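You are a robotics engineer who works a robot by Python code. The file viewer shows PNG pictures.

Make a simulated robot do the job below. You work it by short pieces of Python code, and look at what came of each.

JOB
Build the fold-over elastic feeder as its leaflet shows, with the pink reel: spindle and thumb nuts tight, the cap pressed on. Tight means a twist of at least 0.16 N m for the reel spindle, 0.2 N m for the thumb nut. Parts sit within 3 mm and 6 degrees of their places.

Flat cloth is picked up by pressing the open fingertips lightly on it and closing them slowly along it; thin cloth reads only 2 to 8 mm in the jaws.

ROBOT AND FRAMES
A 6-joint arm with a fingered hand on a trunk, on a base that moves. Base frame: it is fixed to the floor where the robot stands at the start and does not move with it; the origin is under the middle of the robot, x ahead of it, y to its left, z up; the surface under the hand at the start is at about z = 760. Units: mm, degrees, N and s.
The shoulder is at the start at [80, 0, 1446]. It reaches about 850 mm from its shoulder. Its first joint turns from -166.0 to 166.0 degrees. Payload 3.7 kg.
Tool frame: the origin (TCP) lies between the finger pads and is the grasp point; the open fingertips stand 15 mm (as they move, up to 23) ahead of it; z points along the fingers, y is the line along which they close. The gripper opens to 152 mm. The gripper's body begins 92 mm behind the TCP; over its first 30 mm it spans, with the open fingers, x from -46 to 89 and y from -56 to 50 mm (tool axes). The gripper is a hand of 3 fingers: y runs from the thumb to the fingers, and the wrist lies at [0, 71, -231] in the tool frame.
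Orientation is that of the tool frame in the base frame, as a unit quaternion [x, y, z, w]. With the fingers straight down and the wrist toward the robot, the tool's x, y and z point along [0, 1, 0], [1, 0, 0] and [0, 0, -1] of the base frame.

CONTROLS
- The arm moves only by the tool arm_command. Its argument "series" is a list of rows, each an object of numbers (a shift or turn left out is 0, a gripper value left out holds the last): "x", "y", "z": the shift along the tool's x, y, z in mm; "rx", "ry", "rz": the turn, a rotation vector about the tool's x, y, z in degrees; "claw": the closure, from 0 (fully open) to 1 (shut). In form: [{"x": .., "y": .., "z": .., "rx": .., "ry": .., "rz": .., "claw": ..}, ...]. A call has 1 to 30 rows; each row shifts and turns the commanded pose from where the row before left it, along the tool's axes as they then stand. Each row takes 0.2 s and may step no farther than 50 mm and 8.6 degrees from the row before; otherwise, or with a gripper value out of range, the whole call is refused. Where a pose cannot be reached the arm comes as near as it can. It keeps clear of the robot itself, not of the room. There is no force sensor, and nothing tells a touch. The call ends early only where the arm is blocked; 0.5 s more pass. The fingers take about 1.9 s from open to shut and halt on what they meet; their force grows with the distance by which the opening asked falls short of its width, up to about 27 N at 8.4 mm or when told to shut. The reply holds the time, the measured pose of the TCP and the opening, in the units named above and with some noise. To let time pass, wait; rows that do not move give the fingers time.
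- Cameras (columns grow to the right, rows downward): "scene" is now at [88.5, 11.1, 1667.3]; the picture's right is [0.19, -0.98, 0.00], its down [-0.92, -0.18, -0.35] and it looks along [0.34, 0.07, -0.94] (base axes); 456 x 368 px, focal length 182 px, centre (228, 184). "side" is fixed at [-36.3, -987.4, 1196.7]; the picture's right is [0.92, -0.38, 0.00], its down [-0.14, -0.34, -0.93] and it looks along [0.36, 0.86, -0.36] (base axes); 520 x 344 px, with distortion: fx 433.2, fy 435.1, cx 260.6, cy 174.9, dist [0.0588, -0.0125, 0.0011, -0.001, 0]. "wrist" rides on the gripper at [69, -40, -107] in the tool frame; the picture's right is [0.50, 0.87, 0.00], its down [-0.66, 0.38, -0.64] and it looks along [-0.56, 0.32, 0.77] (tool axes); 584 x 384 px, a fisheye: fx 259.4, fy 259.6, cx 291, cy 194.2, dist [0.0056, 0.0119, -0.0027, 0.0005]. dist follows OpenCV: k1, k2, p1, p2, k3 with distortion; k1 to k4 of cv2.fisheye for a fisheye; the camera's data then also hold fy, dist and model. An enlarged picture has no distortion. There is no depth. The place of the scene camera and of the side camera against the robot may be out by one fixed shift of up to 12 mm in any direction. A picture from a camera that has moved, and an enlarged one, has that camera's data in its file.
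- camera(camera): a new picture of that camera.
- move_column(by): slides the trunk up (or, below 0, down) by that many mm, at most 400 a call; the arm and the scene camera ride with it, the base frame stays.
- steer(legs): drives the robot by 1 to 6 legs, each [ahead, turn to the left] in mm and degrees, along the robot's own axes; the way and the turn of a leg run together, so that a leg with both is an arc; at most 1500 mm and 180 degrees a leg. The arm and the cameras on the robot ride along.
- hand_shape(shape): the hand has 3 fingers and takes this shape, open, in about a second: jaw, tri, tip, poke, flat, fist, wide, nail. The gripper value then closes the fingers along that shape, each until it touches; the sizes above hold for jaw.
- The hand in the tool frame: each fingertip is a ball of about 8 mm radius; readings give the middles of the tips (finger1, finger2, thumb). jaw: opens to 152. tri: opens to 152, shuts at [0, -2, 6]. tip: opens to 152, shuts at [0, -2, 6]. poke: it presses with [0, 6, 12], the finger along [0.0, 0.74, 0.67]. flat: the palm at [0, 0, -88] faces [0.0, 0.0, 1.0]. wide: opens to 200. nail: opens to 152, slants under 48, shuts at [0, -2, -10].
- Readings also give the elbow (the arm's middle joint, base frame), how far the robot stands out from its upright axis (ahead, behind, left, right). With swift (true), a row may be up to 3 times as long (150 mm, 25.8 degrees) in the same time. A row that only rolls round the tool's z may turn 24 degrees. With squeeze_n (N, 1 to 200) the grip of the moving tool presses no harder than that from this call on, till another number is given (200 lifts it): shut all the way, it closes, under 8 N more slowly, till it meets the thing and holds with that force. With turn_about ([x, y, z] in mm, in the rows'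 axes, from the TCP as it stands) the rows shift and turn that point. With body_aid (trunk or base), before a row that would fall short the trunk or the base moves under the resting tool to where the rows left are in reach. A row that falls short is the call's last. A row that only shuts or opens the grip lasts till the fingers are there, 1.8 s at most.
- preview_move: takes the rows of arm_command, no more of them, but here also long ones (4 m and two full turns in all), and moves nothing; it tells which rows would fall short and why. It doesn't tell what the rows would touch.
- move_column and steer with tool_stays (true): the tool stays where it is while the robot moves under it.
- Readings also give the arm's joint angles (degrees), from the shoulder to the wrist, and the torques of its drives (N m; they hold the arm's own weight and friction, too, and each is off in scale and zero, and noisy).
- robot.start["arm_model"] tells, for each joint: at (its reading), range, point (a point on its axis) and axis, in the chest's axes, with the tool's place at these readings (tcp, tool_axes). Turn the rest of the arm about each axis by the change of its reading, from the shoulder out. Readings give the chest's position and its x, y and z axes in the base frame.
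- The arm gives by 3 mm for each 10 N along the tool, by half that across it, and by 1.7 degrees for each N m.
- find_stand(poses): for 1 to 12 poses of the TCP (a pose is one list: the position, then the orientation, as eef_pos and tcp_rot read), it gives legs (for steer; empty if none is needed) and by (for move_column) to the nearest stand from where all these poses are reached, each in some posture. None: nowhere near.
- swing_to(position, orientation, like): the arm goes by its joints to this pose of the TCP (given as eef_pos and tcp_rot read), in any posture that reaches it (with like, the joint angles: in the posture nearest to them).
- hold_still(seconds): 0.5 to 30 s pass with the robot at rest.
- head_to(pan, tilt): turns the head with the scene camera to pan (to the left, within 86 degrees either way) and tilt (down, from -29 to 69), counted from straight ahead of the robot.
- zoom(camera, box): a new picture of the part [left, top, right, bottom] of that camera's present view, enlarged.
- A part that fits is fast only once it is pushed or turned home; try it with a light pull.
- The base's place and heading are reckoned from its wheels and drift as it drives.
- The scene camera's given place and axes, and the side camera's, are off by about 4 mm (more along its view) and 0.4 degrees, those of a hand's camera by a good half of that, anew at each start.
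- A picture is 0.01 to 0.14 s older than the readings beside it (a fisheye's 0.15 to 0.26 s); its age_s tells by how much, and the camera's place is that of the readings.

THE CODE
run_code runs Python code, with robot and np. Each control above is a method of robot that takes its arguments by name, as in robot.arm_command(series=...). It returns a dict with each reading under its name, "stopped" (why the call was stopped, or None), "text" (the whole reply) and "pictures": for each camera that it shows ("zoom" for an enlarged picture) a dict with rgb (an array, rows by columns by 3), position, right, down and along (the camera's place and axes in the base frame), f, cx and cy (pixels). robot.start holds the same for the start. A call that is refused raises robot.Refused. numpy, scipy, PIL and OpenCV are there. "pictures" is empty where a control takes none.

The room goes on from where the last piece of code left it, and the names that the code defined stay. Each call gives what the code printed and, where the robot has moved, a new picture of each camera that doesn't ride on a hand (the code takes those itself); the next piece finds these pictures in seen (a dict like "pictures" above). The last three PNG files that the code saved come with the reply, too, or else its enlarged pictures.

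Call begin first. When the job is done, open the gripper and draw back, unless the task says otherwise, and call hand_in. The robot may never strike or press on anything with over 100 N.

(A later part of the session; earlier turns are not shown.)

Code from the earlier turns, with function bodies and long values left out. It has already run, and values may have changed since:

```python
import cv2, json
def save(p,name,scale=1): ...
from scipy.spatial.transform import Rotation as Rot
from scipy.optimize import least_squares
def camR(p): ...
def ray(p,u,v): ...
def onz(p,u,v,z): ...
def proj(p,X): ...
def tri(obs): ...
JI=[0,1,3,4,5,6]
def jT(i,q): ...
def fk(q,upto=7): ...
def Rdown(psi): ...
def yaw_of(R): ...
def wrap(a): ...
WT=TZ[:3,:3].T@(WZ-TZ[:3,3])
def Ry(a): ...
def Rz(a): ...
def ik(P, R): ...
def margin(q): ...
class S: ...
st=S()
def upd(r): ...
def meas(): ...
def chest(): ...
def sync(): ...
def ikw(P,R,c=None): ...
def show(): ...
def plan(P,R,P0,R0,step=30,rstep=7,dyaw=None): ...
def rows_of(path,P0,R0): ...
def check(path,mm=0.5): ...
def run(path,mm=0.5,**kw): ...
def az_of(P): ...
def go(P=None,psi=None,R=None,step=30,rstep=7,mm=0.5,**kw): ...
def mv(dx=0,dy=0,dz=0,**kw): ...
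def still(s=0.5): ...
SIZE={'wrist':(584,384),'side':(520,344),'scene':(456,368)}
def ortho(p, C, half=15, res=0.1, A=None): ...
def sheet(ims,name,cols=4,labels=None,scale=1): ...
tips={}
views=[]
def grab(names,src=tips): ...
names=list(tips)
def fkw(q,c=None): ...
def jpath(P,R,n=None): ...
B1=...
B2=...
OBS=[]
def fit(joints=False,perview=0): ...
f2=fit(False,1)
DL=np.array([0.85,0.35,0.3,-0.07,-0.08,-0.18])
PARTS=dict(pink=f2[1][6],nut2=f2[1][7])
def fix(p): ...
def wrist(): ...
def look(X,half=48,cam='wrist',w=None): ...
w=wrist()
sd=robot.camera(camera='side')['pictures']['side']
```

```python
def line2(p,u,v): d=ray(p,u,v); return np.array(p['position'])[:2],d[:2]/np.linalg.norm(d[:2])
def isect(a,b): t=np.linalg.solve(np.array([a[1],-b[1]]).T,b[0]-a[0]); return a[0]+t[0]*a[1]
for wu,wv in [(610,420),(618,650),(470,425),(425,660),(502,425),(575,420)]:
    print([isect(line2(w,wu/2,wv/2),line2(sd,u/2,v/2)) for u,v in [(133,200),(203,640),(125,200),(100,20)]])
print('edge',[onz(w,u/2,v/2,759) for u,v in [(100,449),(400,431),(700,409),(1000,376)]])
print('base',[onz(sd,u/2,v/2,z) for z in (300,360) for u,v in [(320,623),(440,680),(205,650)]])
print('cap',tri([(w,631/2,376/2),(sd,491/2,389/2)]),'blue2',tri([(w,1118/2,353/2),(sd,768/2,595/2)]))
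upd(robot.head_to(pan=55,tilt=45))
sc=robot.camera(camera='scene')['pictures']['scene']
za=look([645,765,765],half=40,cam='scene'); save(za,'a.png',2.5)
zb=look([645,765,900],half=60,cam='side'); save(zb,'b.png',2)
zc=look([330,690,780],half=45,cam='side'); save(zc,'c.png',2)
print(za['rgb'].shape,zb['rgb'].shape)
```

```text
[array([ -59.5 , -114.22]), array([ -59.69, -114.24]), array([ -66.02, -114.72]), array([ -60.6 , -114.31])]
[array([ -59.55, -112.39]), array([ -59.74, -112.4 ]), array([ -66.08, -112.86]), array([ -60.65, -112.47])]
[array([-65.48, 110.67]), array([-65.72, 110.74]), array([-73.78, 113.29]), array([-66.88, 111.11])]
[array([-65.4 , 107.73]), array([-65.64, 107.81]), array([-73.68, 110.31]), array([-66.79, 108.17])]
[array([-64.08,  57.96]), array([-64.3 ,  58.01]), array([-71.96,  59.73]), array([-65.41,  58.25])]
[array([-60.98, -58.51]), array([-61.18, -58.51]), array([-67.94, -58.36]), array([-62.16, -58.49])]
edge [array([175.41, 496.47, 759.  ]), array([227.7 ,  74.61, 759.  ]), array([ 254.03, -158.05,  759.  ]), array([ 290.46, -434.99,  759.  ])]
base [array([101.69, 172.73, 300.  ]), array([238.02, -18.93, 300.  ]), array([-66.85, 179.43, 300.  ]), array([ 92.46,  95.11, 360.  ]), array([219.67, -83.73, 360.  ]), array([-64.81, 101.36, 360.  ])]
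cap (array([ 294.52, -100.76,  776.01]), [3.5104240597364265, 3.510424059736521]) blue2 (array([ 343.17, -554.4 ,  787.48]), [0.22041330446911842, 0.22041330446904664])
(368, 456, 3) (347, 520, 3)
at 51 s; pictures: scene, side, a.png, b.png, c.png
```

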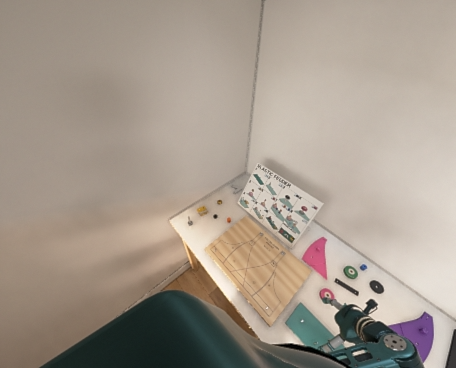

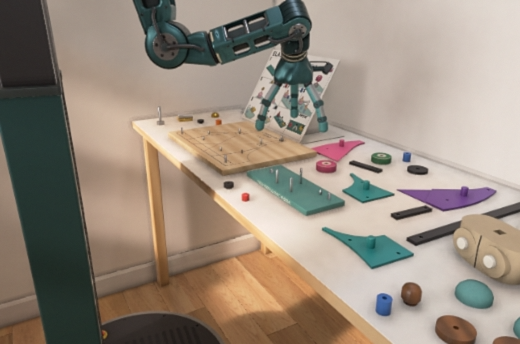

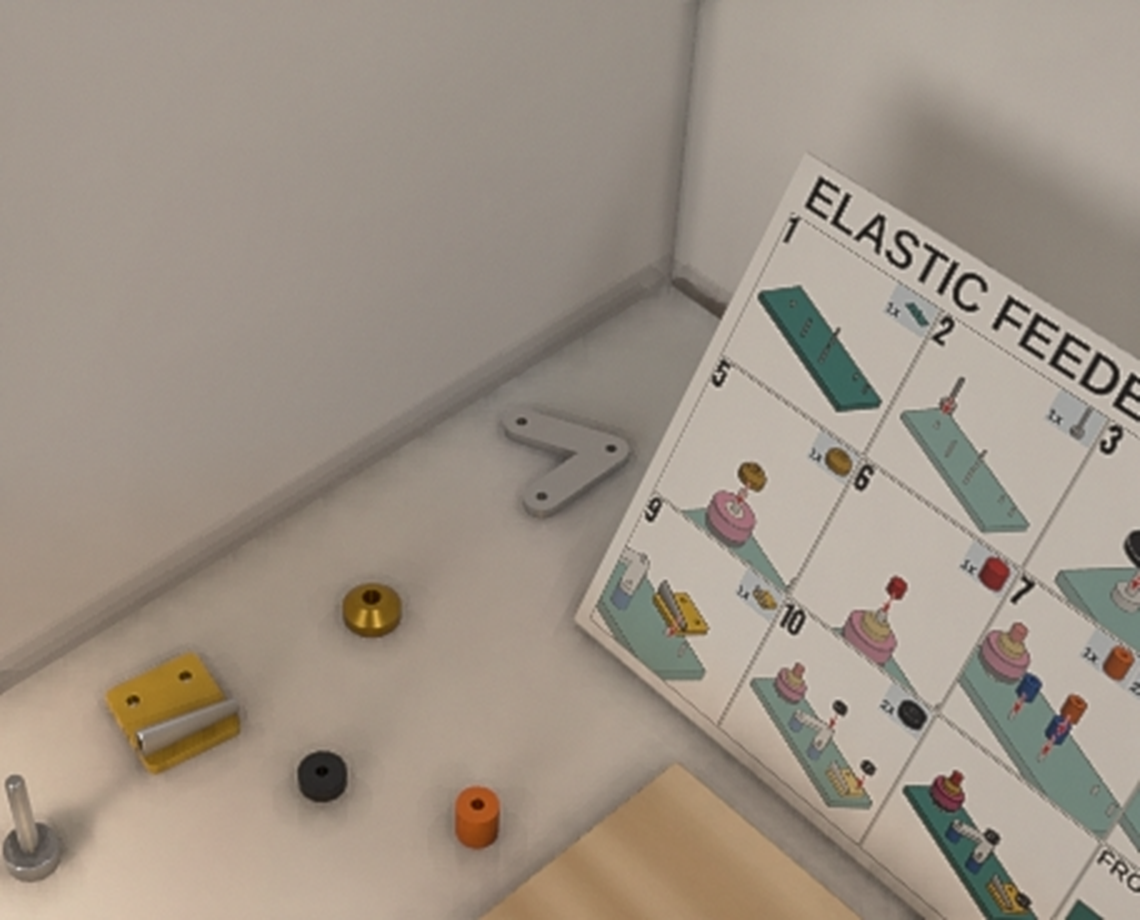

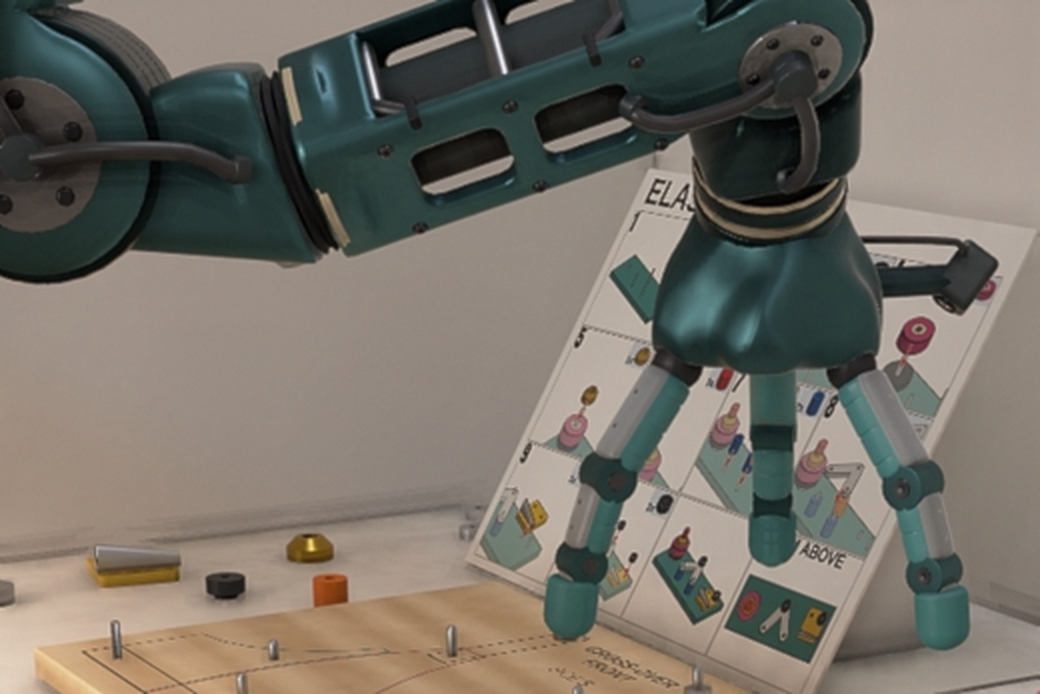

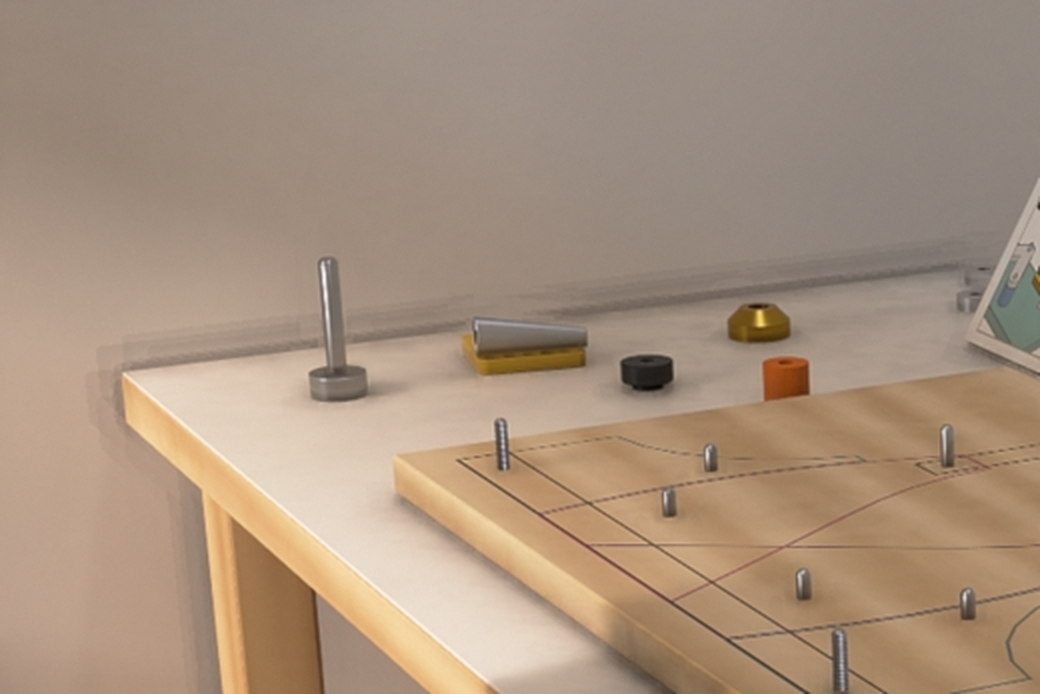

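```python
print('behind',onz(w,425/2,570/2,0),onz(w,1005/2,700/2,0),onz(w,700/2,635/2,0))
def odo(): return np.array(st.last['robot x, y, heading'])
NRM=np.array([np.cos(np.radians(7)),np.sin(np.radians(7))]); LFT=np.array([-NRM[1],NRM[0]])
def tab(P): P=np.asarray(P)[...,:2]; return np.stack([P@NRM,P@LFT],-1)   # table frame
EDGE=234; WALLL=755; WALLB=895
print('tab: edge',tab([236,0]),'left',tab([140,763]),tab([729,848]),'back',tab([893,94]),'leaf',tab([578,657]))
def simlegs(legs,o=None):
    x,y,h=odo() if o is None else o; out=[(x,y,h)]
    for a,t in legs:
        n=int(max(abs(a)/15,abs(t)/3,1))+1
        for k in range(n):
            h+=t/n/2; x+=a/n*np.cos(np.radians(h)); y+=a/n*np.sin(np.radians(h)); h+=t/n/2; out.append((x,y,h))
    return out
def clear(legs):
    o=odo(); R0=Rz(o[2]); P,R=meas()
    hp=np.array([P,P+R@WT,P+R@[69,-40,-107]]); hp=(hp-[o[0],o[1],0])@R0
    col=np.array([[-60,-115,0],[-60,115,0],[-268,-115,0],[-268,115,0]])
    m=dict(col=1e9,leg=1e9,wall=1e9,handwall=1e9,handfwd=-1e9)
    for x,y,h in simlegs(legs):
        c=np.array([x,y,0]); Rh=Rz(h)
        m['col']=min(m['col'],EDGE-tab(col@Rh.T+c)[:,0].max())
        m['leg']=min(m['leg'],np.hypot(x-193,y-740)-330)
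        m['wall']=min(m['wall'],WALLL-tab(c)[1]-310)
        t=tab(hp@Rh.T+c); m['handwall']=min(m['handwall'],WALLL-t[:,1].max()); m['handfwd']=max(m['handfwd'],t[:,0].max())
    return {k:round(float(v)) for k,v in m.items()},np.array([x,y,h])
def drive(legs):
    m,e=clear(legs); print(m,e)
    assert m['col']>45 and m['leg']>25 and m['wall']>40 and m['handwall']>110
    r=upd(robot.steer(legs=[[float(a),float(t)] for a,t in legs])); still(); sync(); print('odo',odo()); show()
go([470,-100,930],psi=-115)
path,low=jpath([470,-60,930],Rdown(100)); print(low); run(path)
go([330,-200,950],psi=100); show()
print(clear([[0,75],[200,0],[0,-40],[120,0],[0,-20]]))
```

```text
behind [-1351.96   577.89     0.  ] [-7174.07 -7232.4      0.  ] [-2012.03  -679.21     0.  ]
tab: edge [234.24 -28.76] left [231.94 740.25] [826.91 752.84] back [897.8  -15.53] leaf [653.76 581.66]
879.8290149410608
t 60.7 P [ 329.9 -199.9  951. ] yaw 100.1 err [-0.1  0.1  1. ] [0.33 0.14 0.1 ] open 151.7 q [28.8, -2.5, 0.0, 117.2, -29.9, -87.6, -135.0] chest [-0.2, 0.8, 1447.0]
({'col': 50, 'leg': 148, 'wall': 201, 'handwall': 324, 'handfwd': 568}, array([152.02, 264.05,  14.9 ]))
at 61 s; pictures: scene, side
```

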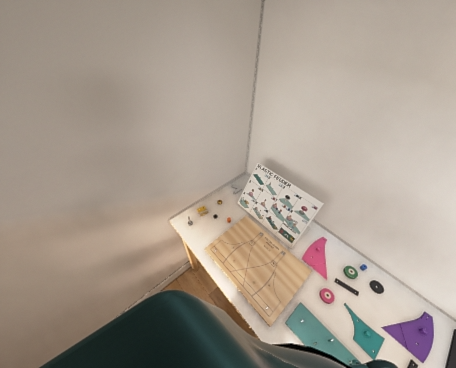

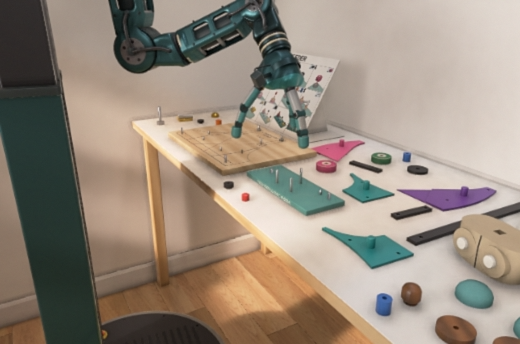

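```python
REF_side=robot.start['pictures']['side']
sc=robot.camera(camera='scene')['pictures']['scene']
for n,(a,b) in dict(disc=((376,286),(417.5,168)),blue1=((364,266),(407,153)),green=((351,271),(381,155)),pink=((326.5,295),(326,163))).items():
    PARTS[n+'_r'],e=tri([(sc,*a),(REF_side,*b)]); print(n,PARTS[n+'_r'],e)
drive([[0,78],[210,0],[0,-48],[105,0],[0,-15]])
```

```text
disc [ 795.42 -105.93  773.8 ] [3.583378984361862, 3.583378984361929]
blue1 [826.3  -25.29 789.49] [2.056374342805923, 2.056374342806099]
green [753.55  -1.42 785.81] [1.2657234929690728, 1.2657234929690648]
pink [570.25   4.93 783.26] [3.019852581147273, 3.019852581147186]
{'col': 74, 'leg': 153, 'wall': 204, 'handwall': 299, 'handfwd': 549} [136.54 259.98  14.9 ]
odo [124.1 253.2  15.4]
t 70.2 P [497.8 152.5 951.8] yaw 115.5 err [0. 0. 0.] [0. 0. 0.] open 151.7 q [28.6, -2.4, 0.0, 117.3, -30.0, -87.8, -135.0] chest [124.8, 257.2, 1445.0]
at 70 s; pictures: scene, side
```

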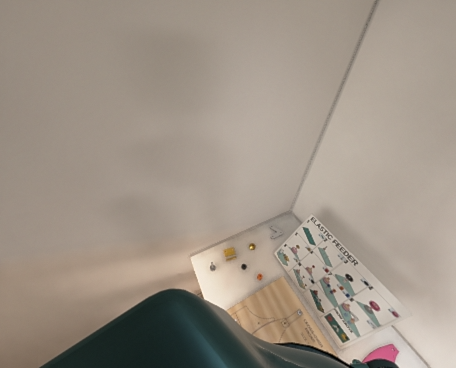

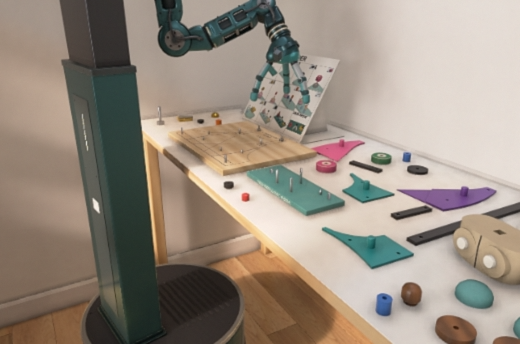

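```python
def claw(c,n=1,**kw):
    r=upd(robot.arm_command(series=[dict(claw=float(c))]+[dict(x=0)]*(n-1),**kw)); return r
go([400,250,930],psi=110)
CT={}
for shp in ('tri','tip','nail','jaw'):
    upd(robot.hand_shape(shape=shp)); CT[shp]=[]
    for c in (0.2,0.4,0.5,0.6,0.7,0.8,0.9,1.0):
        r=claw(c); CT[shp].append((c,r['opening'],np.array(r['fingertips']))); print(shp,c,r['opening'],r['fingertips'])
        if c==0.8: CT[shp+'_im']=wrist()['rgb']
    claw(0)
sheet([CT[s+'_im'] for s in ('tri','tip','nail','jaw')],'a.png',cols=2)
show()
```

```text
tri 0.2 120.1 [[60.6, 34.3, 6.6], [-60.0, 33.0, 5.9], [0.1, -69.0, 7.0]]
tri 0.4 90.9 [[45.9, 26.7, 5.7], [-46.3, 27.1, 6.0], [-0.1, -54.3, 5.9]]
tri 0.5 76.4 [[39.5, 23.0, 6.1], [-40.3, 23.0, 5.4], [-1.0, -45.8, 5.4]]
tri 0.6 61.2 [[32.8, 19.6, 6.3], [-32.6, 18.6, 5.8], [1.0, -37.4, 5.8]]
tri 0.7 43.4 [[25.5, 14.6, 5.9], [-25.9, 14.6, 5.9], [0.7, -31.3, 5.8]]
tri 0.8 29.6 [[18.3, 11.1, 5.0], [-17.3, 11.1, 5.2], [0.2, -21.8, 6.1]]
tri 0.9 16.1 [[13.4, 7.5, 5.6], [-13.2, 7.3, 5.6], [-0.2, -15.4, 6.5]]
tri 1.0 0.1 [[7.0, 2.9, 4.9], [-6.1, 2.8, 5.3], [0.4, -5.2, 5.9]]
tip 0.2 116.7 [[59.0, 34.4, 5.0], [-58.4, 33.4, 5.9], [0.2, -69.0, 5.7]]
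tip 0.4 90.7 [[45.8, 27.3, 6.3], [-46.2, 26.8, 6.3], [0.7, -53.9, 6.5]]
tip 0.5 76.5 [[39.6, 23.0, 6.1], [-40.9, 22.8, 5.7], [0.2, -45.1, 5.6]]
tip 0.6 59.2 [[32.7, 18.0, 5.8], [-31.7, 19.1, 6.3], [0.4, -37.4, 6.6]]
tip 0.7 44.5 [[25.9, 14.3, 6.2], [-26.5, 14.8, 6.0], [-0.1, -29.6, 6.3]]
tip 0.8 30.3 [[16.4, 9.5, 4.3], [-16.0, 9.1, 4.3], [0.6, -21.1, 4.9]]
tip 0.9 16.3 [[9.9, 5.3, 4.0], [-9.4, 5.7, 4.4], [-0.4, -13.8, 4.1]]
tip 1.0 0.0 [[6.6, 3.1, 6.3], [-5.5, 2.9, 5.9], [-0.2, -7.7, 6.7]]
nail 0.2 116.4 [[57.6, 34.2, 6.0], [-58.2, 33.8, 5.7], [-0.3, -68.1, 5.3]]
nail 0.4 91.3 [[44.9, 27.0, 7.1], [-45.0, 25.9, 6.1], [0.4, -53.5, 5.9]]
nail 0.5 76.0 [[38.7, 23.5, 6.6], [-39.7, 23.3, 5.7], [-0.9, -46.9, 6.0]]
nail 0.6 61.7 [[23.5, 12.9, -2.5], [-23.1, 12.8, -3.1], [-0.6, -30.6, -2.0]]
nail 0.7 46.9 [[25.8, 14.8, -9.8], [-26.4, 14.9, -10.1], [0.0, -30.6, -9.4]]
nail 0.8 29.1 [[18.6, 10.1, -11.0], [-18.3, 9.3, -10.7], [0.8, -22.9, -10.9]]
nail 0.9 15.0 [[11.5, 7.2, -12.3], [-10.6, 6.8, -11.9], [0.7, -15.0, -10.9]]
nail 1.0 0.0 [[6.4, 2.8, -9.9], [-6.1, 3.7, -9.4], [0.7, -6.1, -10.2]]
jaw 0.2 117.6 [[58.6, 33.6, 5.7], [-59.0, 34.0, 5.8], [0.2, -68.7, 6.1]]
jaw 0.4 90.5 [[45.5, 27.1, 5.9], [-45.7, 27.0, 6.2], [-0.5, -54.3, 6.0]]
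jaw 0.5 76.2 [[39.8, 23.2, 6.2], [-39.3, 23.5, 5.9], [0.1, -46.0, 5.3]]
jaw 0.6 59.2 [[32.5, 17.3, 6.3], [-33.3, 18.7, 6.3], [-0.1, -37.6, 5.8]]
jaw 0.7 41.0 [[19.7, 11.2, 2.8], [-20.0, 11.4, 2.7], [0.6, -25.1, 3.8]]
jaw 0.8 29.0 [[16.4, 10.7, 5.4], [-17.7, 10.9, 5.7], [0.4, -21.5, 5.5]]
jaw 0.9 14.0 [[13.6, 8.1, 6.8], [-14.3, 8.0, 7.2], [-0.1, -16.3, 5.1]]
jaw 1.0 0.1 [[6.2, 3.2, 6.4], [-6.1, 2.4, 5.6], [-0.2, -5.6, 5.5]]
t 120.9 P [399.3 250.6 928.6] yaw 110.0 err [-0.7  0.6 -1.4] [-0.11 -0.02  0.04] open 150.9 q [2.5, -19.8, 0.0, 127.3, -40.3, -98.9, -106.7] chest [124.8, 256.8, 1446.5]
at 121 s; pictures: scene, side, a.png
```

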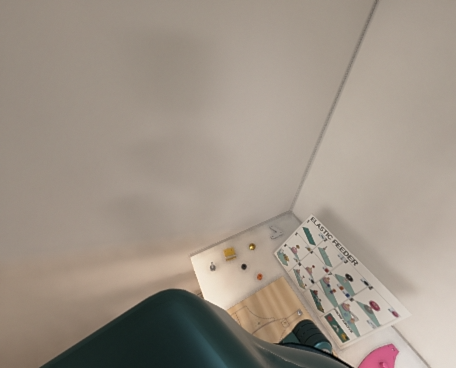

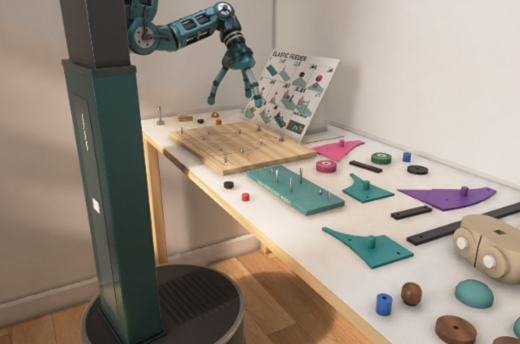

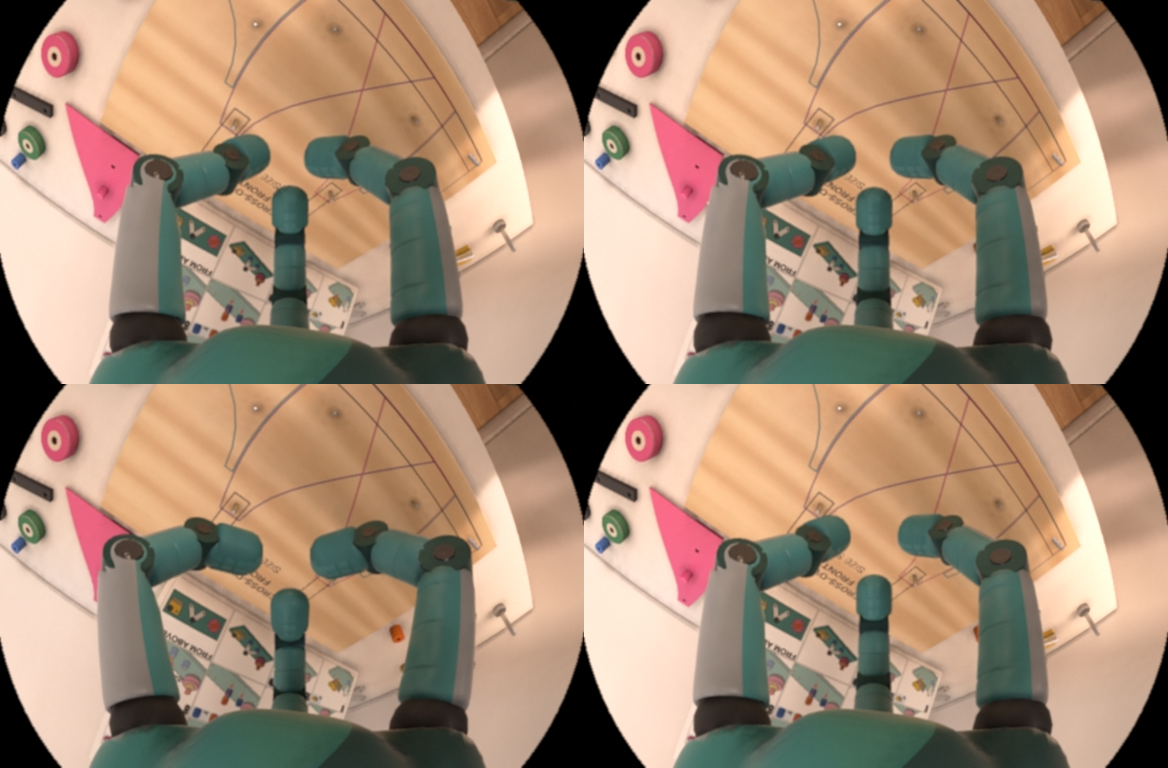

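```python
upd(robot.hand_shape(shape='tri'))
r=claw(0.6,4); print(r['opening'],r['fingertips']); r=still(1); print(r['opening'],r['fingertips'])
P=[260,640,900]; print(az_of(P))
go(P,psi=az_of(P)+130); still(); show()
w=wrist(); save(w,'a.png',2)
sp=np.array([250,688,773.]); 
z1=look(sp+[0,0,20],half=60,w=w); save(z1,'b.png',1.5)
s1=look(sp+[0,0,20],half=43,cam='side'); save(s1,'c.png',2)
```

```text
60.9 [[32.5, 19.0, 5.6], [-33.3, 19.8, 6.3], [0.2, -38.6, 5.5]]
61.3 [[32.5, 19.0, 5.6], [-33.3, 19.8, 6.3], [0.2, -38.6, 5.5]]
80.88142079572557
t 126.7 P [387.1 286.8 926.3] yaw 118.6 err [ 127.1 -353.2   26.3] [  0.29  -0.01 -92.28] open 61.4 q [-9.2, -22.0, 0.0, 128.6, -40.6, -100.0, -103.4] chest [125.8, 256.5, 1447.5]
at 127 s; pictures: scene, side, a.png, b.png, c.png
```

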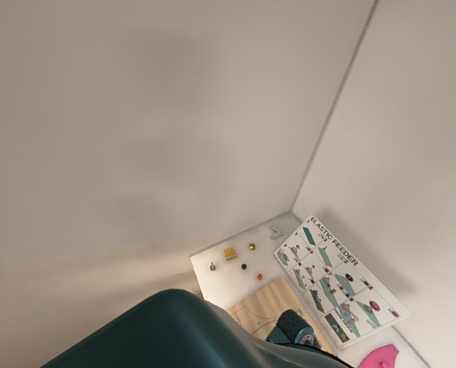

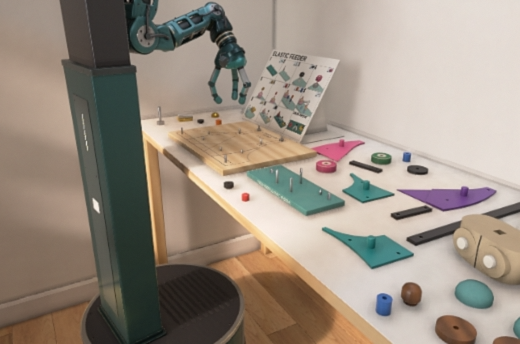

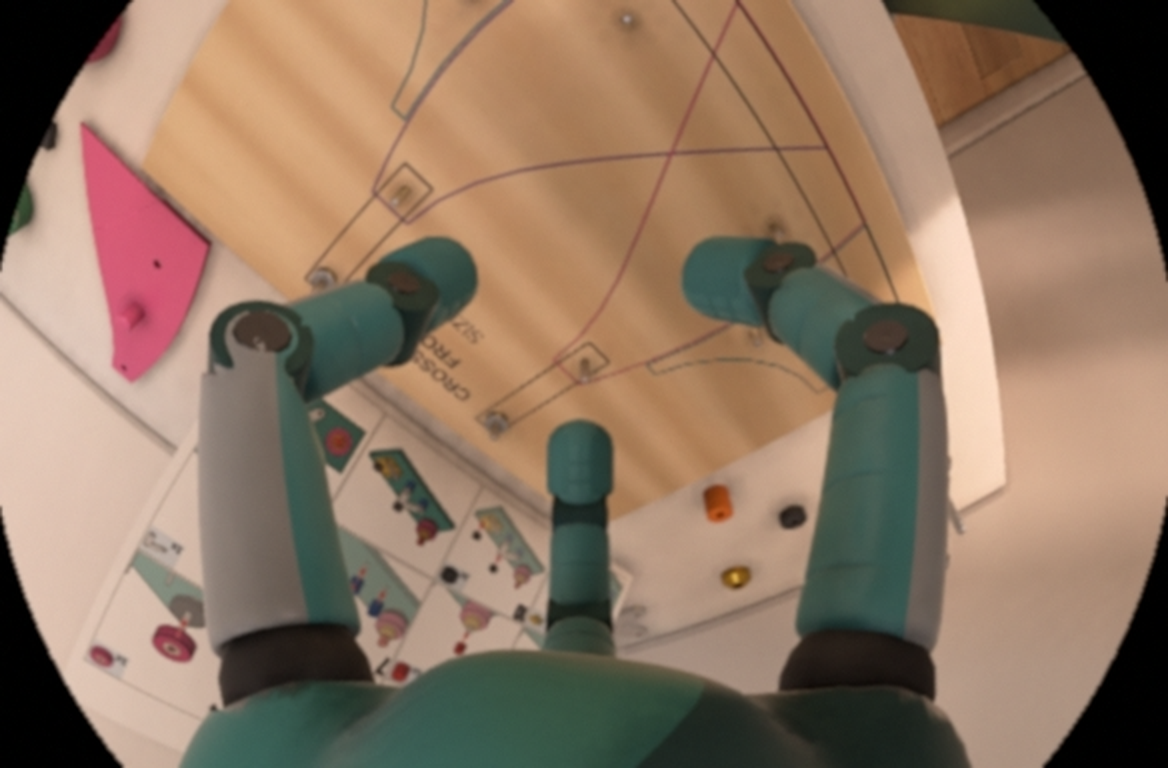

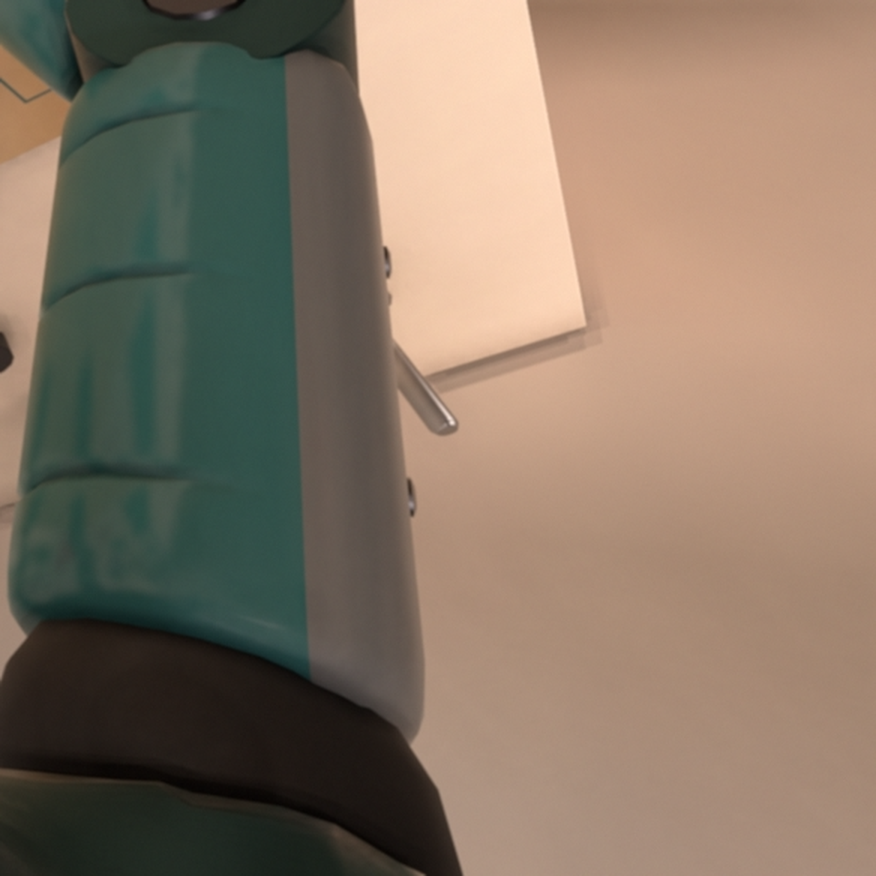

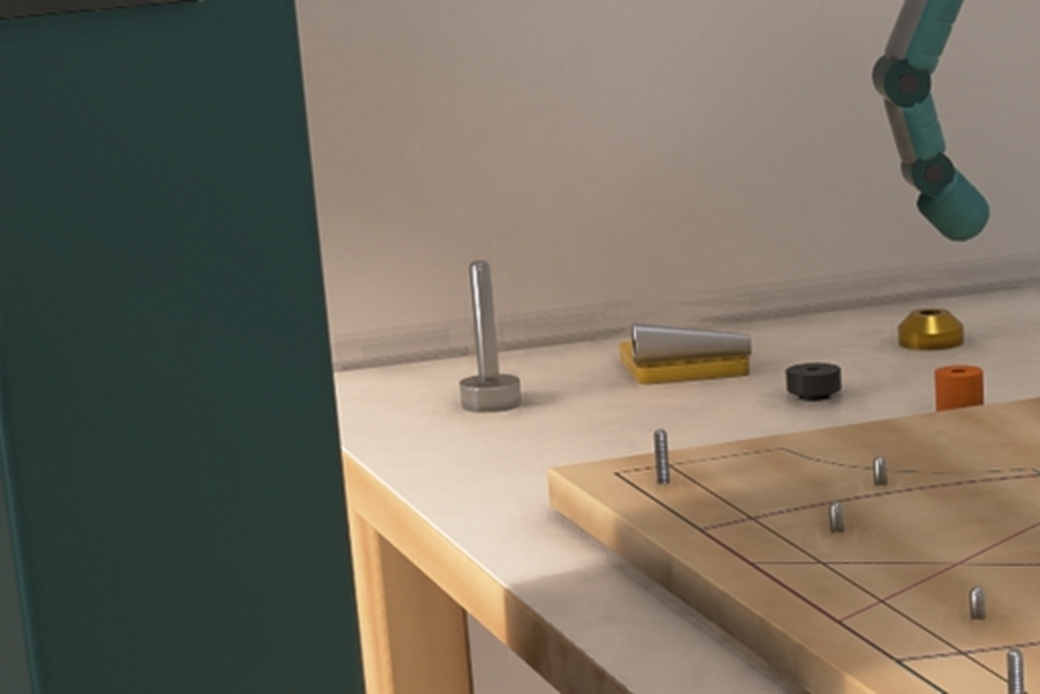

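```python
sync()
pv=robot.preview_move(series=rows_of(plan([260,640,900],Rdown(211),st.P,st.R,30,7,92),st.P,st.R)); print(pv['text'][:800])
def run(path,mm=0.5,tol=8,**kw):
    check(path,mm)
    for i in range(0,len(path),30):
        seg=path[i:i+30]
        r=upd(robot.arm_command(series=rows_of(seg,st.P,st.R),**kw))
        st.P,st.R=seg[-1]
        if r['stopped'] or np.linalg.norm(np.array(r['eef_pos'])-st.P)>tol:
            print(r['text']); sync(); raise RuntimeError('stopped/short')
    return r
def shoulder(): cp,cR=chest(); return cp+cR@[80,0,0]
def arc(P,psi=None,R=None,step=30):
    P=np.array(P,float); s=shoulder(); a0,a1=az_of(st.P),az_of(P); da=wrap(a1-a0)
    r0,r1=np.linalg.norm((st.P-s)[:2]),np.linalg.norm((P-s)[:2])
    R=(st.R if psi is None else Rdown(psi)) if R is None else R
    dy=wrap(yaw_of(R)-a1)-wrap(yaw_of(st.R)-a0)+da
    n=int(max(1,np.ceil((abs(np.radians(da))*max(r0,r1)+abs(r1-r0)+abs(P[2]-st.P[2]))/step),np.ceil(abs(dy)/7)))
    rv=Rot.from_matrix(R@(Rz(dy)@st.R).T).as_rotvec(); path=[]
    for k in range(1,n+1):
        t=k/n; a=np.radians(a0+da*t); r=r0+(r1-r0)*t
        path.append((np.array([s[0]+r*np.cos(a),s[1]+r*np.sin(a),st.P[2]+(P[2]-st.P[2])*t]),Rot.from_rotvec(rv*t).as_matrix()@Rz(dy*t)@st.R))
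    return run(path)
go([500,330,925],psi=120); show()
arc([260,640,900],psi=211); still(); show()
w=wrist(); save(w,'a.png',2)
z1=look(sp+[0,0,20],half=60,w=w); save(z1,'b.png',1.5)
s1=look(sp+[0,0,20],half=43,cam='side'); save(s1,'c.png',2)
```

```text
would fall short: row 1, 2, 3 (row 1: the arm would meet the robot's body; short by 26.0 mm and 7.0 degrees; another posture of the arm reaches the last pose; with body_aid the robot looks for a place from which the rows are in reach)
fingertips at the last pose, as now bent (base frame): [[261.0, 599.0, 895.0], [227.0, 656.0, 895.0], [294.0, 657.0, 895.0]]
t 128.3 P [502.3 327.1 924.9] yaw 120.0 err [ 2.3 -2.9 -0.1] [-0.39  0.13  0.02] open 61.4 q [-7.3, -1.0, 0.0, 109.7, -40.6, -99.9, -107.8] chest [125.3, 256.2, 1447.5]
t 133.1 P [260.4 636.7 900.5] yaw -148.9 err [ 0.4 -3.3  0.5] [-0.46  0.13  0.08] open 61.4 q [-74.9, 4.2, 0.0, 98.4, -33.9, -81.5, -122.1] chest [125.7, 256.7, 1447.5]
at 133 s; pictures: scene, side, a.png, b.png, c.png
```

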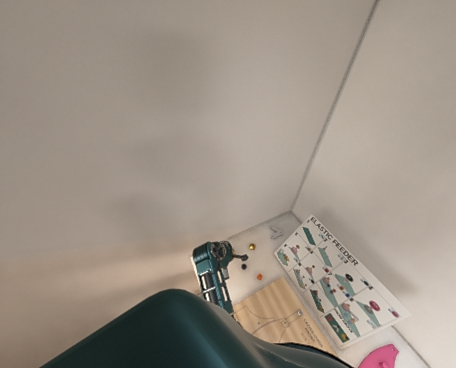

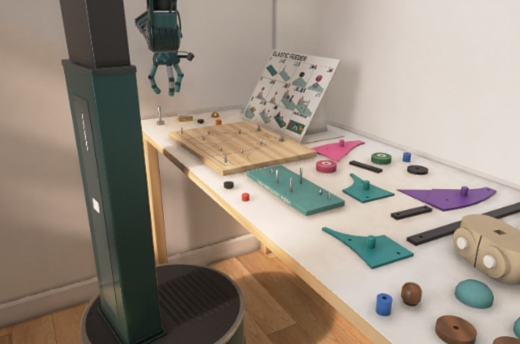

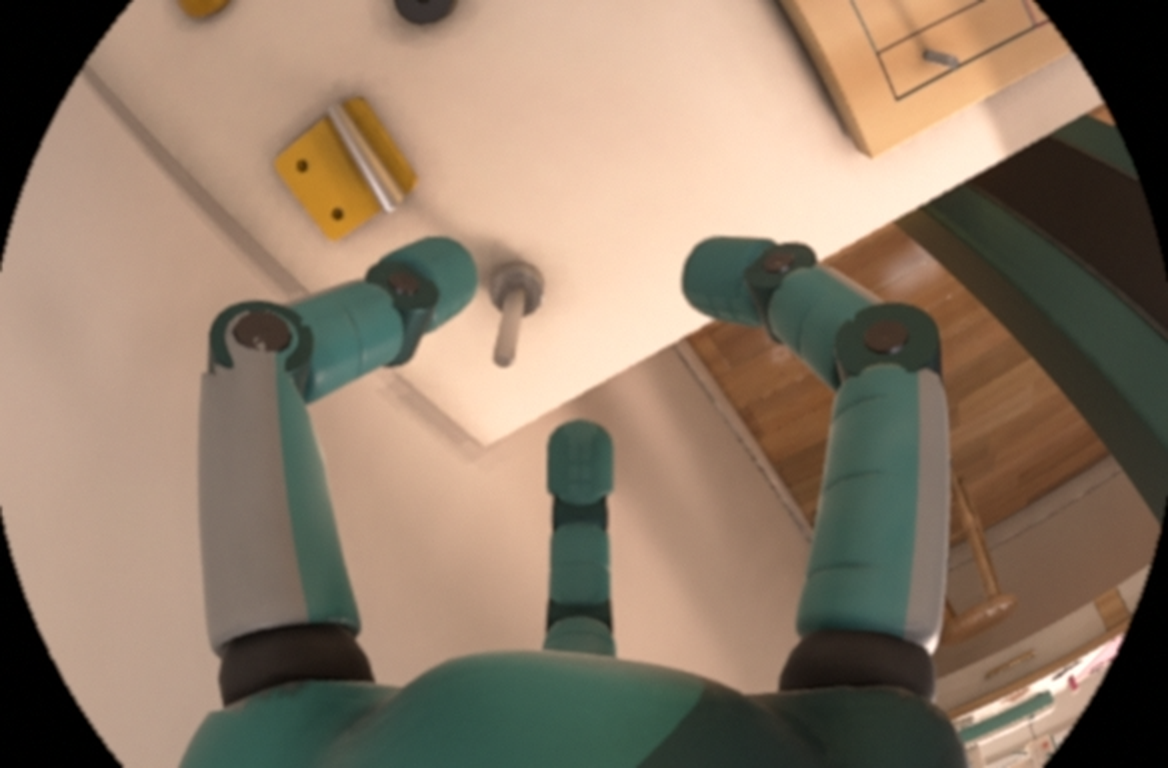

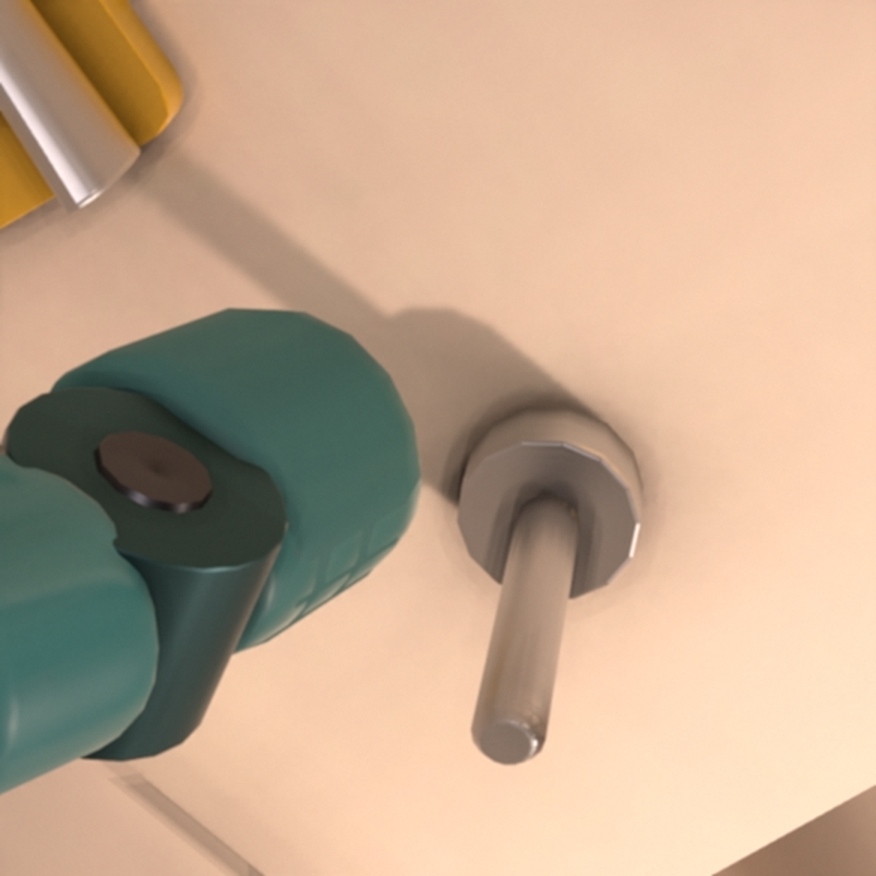

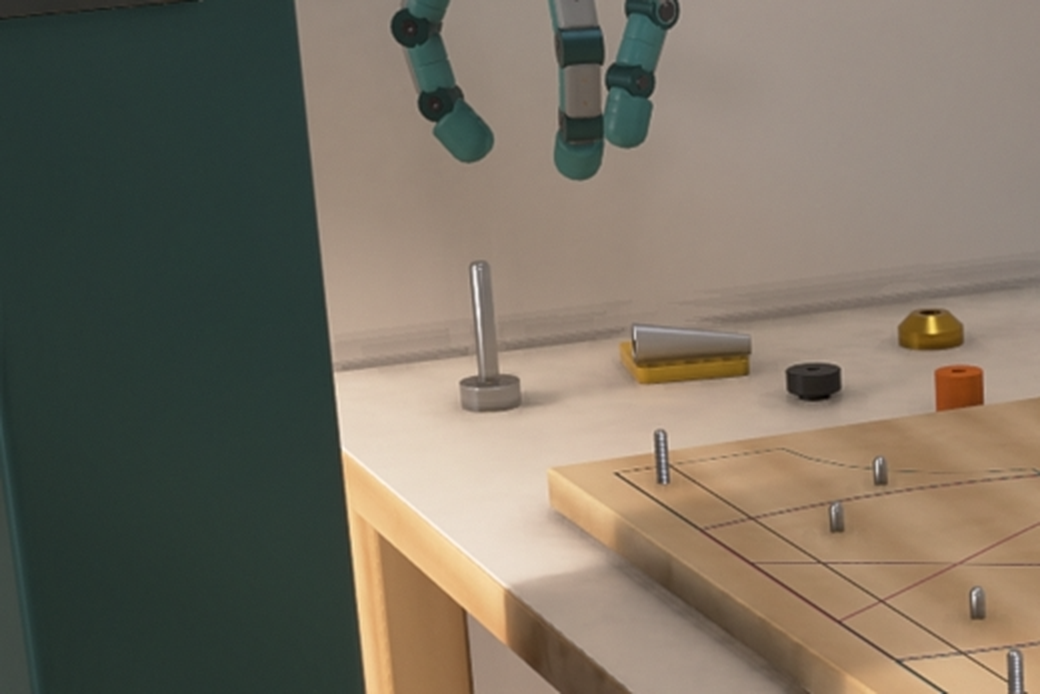

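```python
X,e=tri([(z1,509/1.5,741/1.5),(s1,479.5/2,263/2)]); print('tip',X,e)
X2,e=tri([(z1,549/1.5,519/1.5),(s1,490/2,383/2)]); print('collar',X2,e)
for zt in (771,772,773): 
    c=onz(z1,549/1.5,519/1.5,zt); d=ray(z1,509/1.5,741/1.5); t=(c-z1['position'])[:2]@d[:2]/(d[:2]@d[:2]); print(zt,c,z1['position']+t*d)
c=onz(z1,549/1.5,519/1.5,772)
sync(); go([c[0],c[1],860],psi=225); still(); show()
w=wrist(); z2=look([c[0],c[1],800],half=70,w=w); save(z2,'a.png',1.5)
sheet([ortho(z1,c,25,0.1),ortho(z2,c,25,0.1)],'b.png')
s2=look([c[0],c[1],820],half=29,cam='side'); save(s2,'c.png',2); print(s2['f'])
```

```text
tip [233.65 687.06 834.3 ] [1.493062886040224, 1.4930628860402555]
collar [233.36 687.89 775.83] [1.967134965474683, 1.9671349654747676]
771 [229.23 690.67 771.  ] [229.11 690.55 829.25]
772 [229.65 690.27 772.  ] [229.54 690.15 830.  ]
773 [230.08 689.87 773.  ] [229.97 689.75 830.75]
t 134.8 P [230.4 691.8 860.8] yaw -135.2 err [0.75 1.53 0.8 ] [ 0.51  0.04 -0.18] open 61.4 q [-78.0, 10.8, 0.0, 81.0, -31.8, -65.9, -124.9] chest [125.9, 256.7, 1447.5]
2609.9
at 135 s; pictures: scene, side, a.png, b.png, c.png
```

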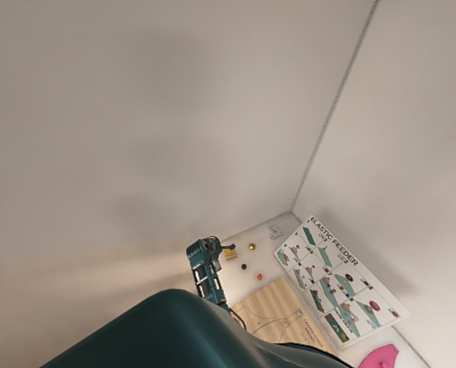

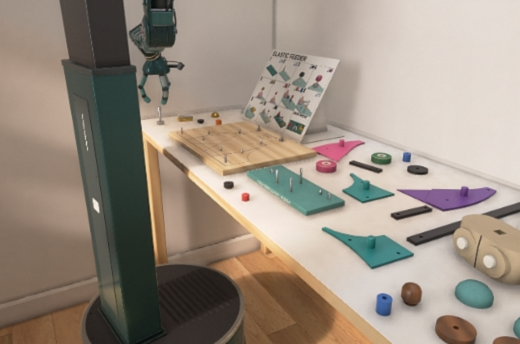

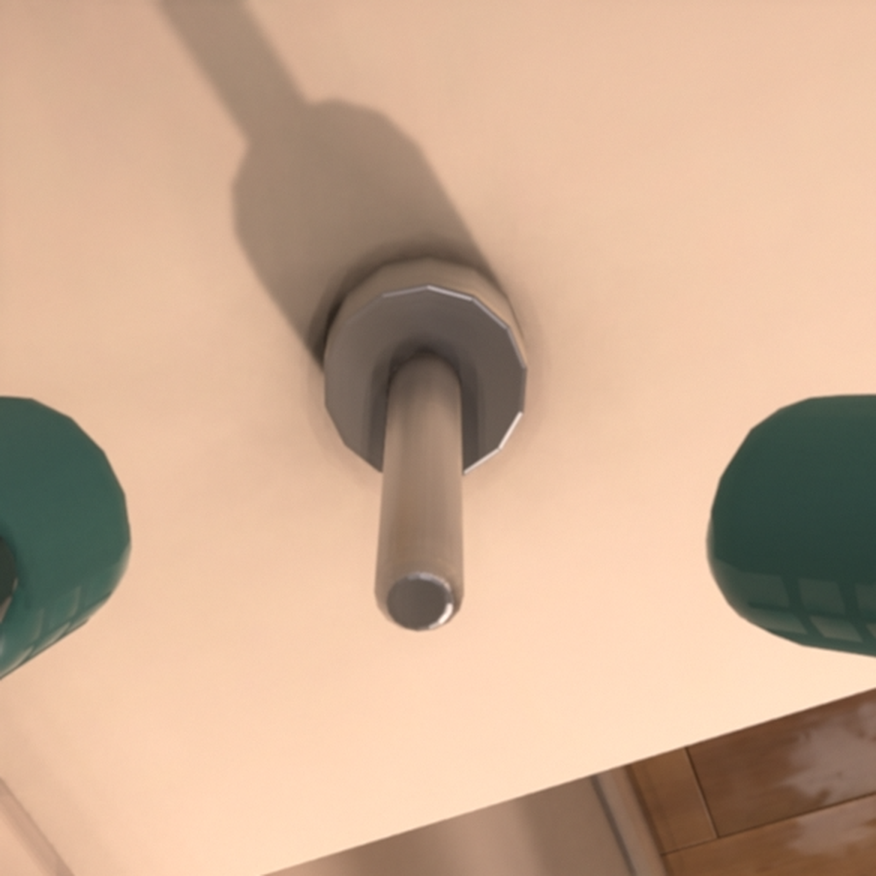

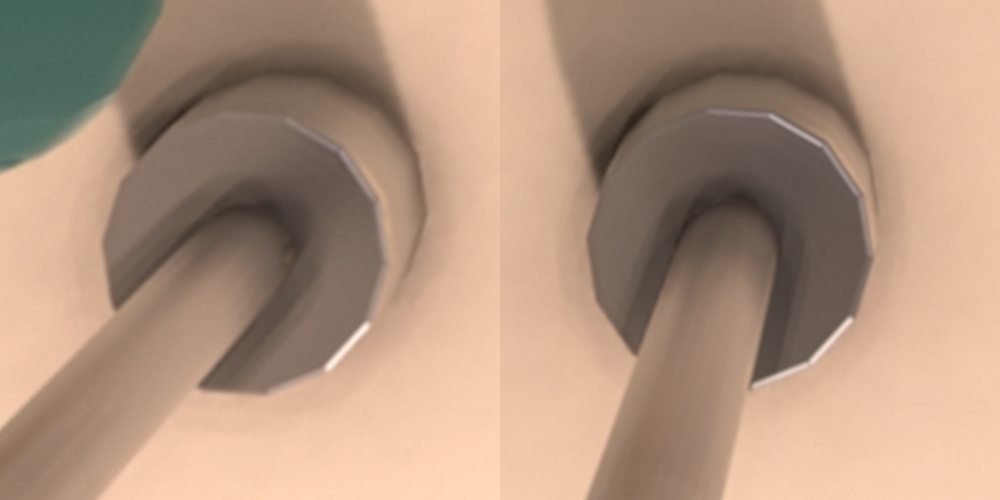

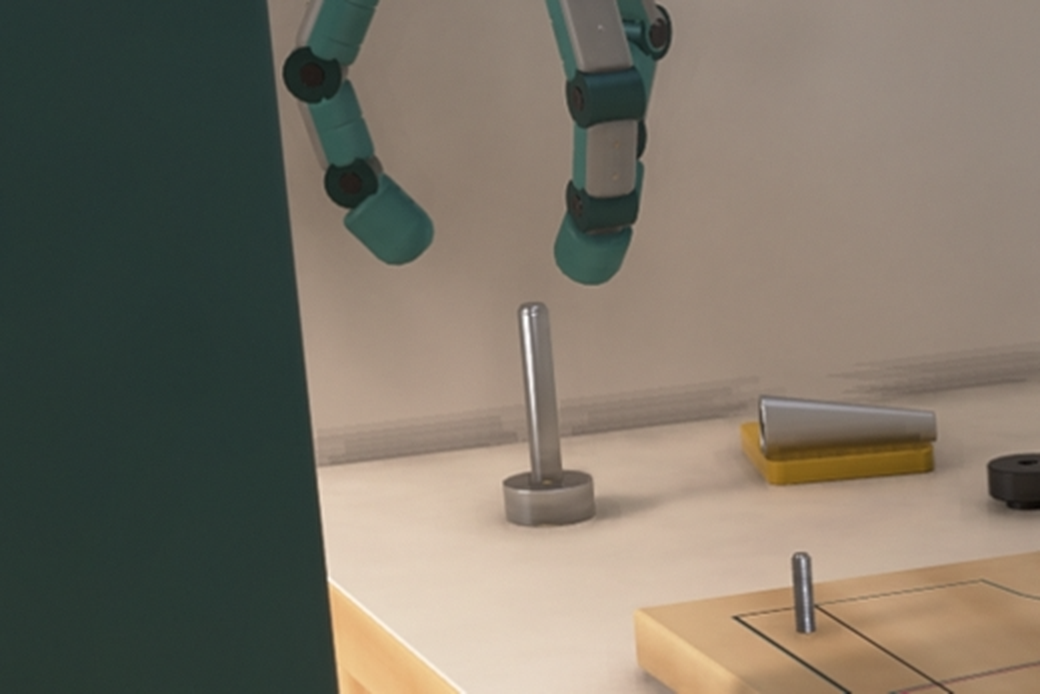

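```python
def goto(P,psi=None,R=None,n=2,tolp=0.35,**kw):
    # closed loop on the measured pose (free air only)
    P=np.array(P,float)
    if R is None: R=Rdown(psi) if psi is not None else Rdown(yaw_of(meas()[1]))
    for i in range(n):
        sync()
        if i and np.linalg.norm(st.P-P)<tolp and np.degrees(Rot.from_matrix(R@st.R.T).magnitude())<0.25: break
        go(P,R=R,**kw); still()
def cross(im,pts=None,r=None,res=0.1,col=(0,255,0)):
    im=im.copy(); n=im.shape[0]; c=(n-1)/2
    cv2.drawMarker(im,(int(round(c)),int(round(c))),col,cv2.MARKER_CROSS,12,1)
    for rr in (r or []): cv2.circle(im,(int(c*16),int(c*16)),int(rr/res*16),col,1,cv2.LINE_AA,4)
    return im
def axis_at(z):
    P,R=meas(); return P+R[:,2]*(z-P[2])/R[2,2]
goto([229.5,692.2,795],psi=225,step=15); show()
z3=look([229.5,692.2,772],half=60); a=axis_at(772); print(a)
save(cross(ortho(z3,a,25,0.1),r=[14]),'a.png',1.5)
s2=look([c[0],c[1],790],half=29,cam='side'); save(s2,'b.png',2)
```

```text
t 138.0 P [229.9 692.7 795.4] yaw -134.6 err [0.4 0.5 0.4] [0.3  0.12 0.44] open 61.4 q [-78.1, 14.4, 0.0, 61.5, -37.0, -52.6, -114.9] chest [125.9, 256.7, 1447.5]
[229.85 692.82 772.  ]
at 138 s; pictures: scene, side, a.png, b.png
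```

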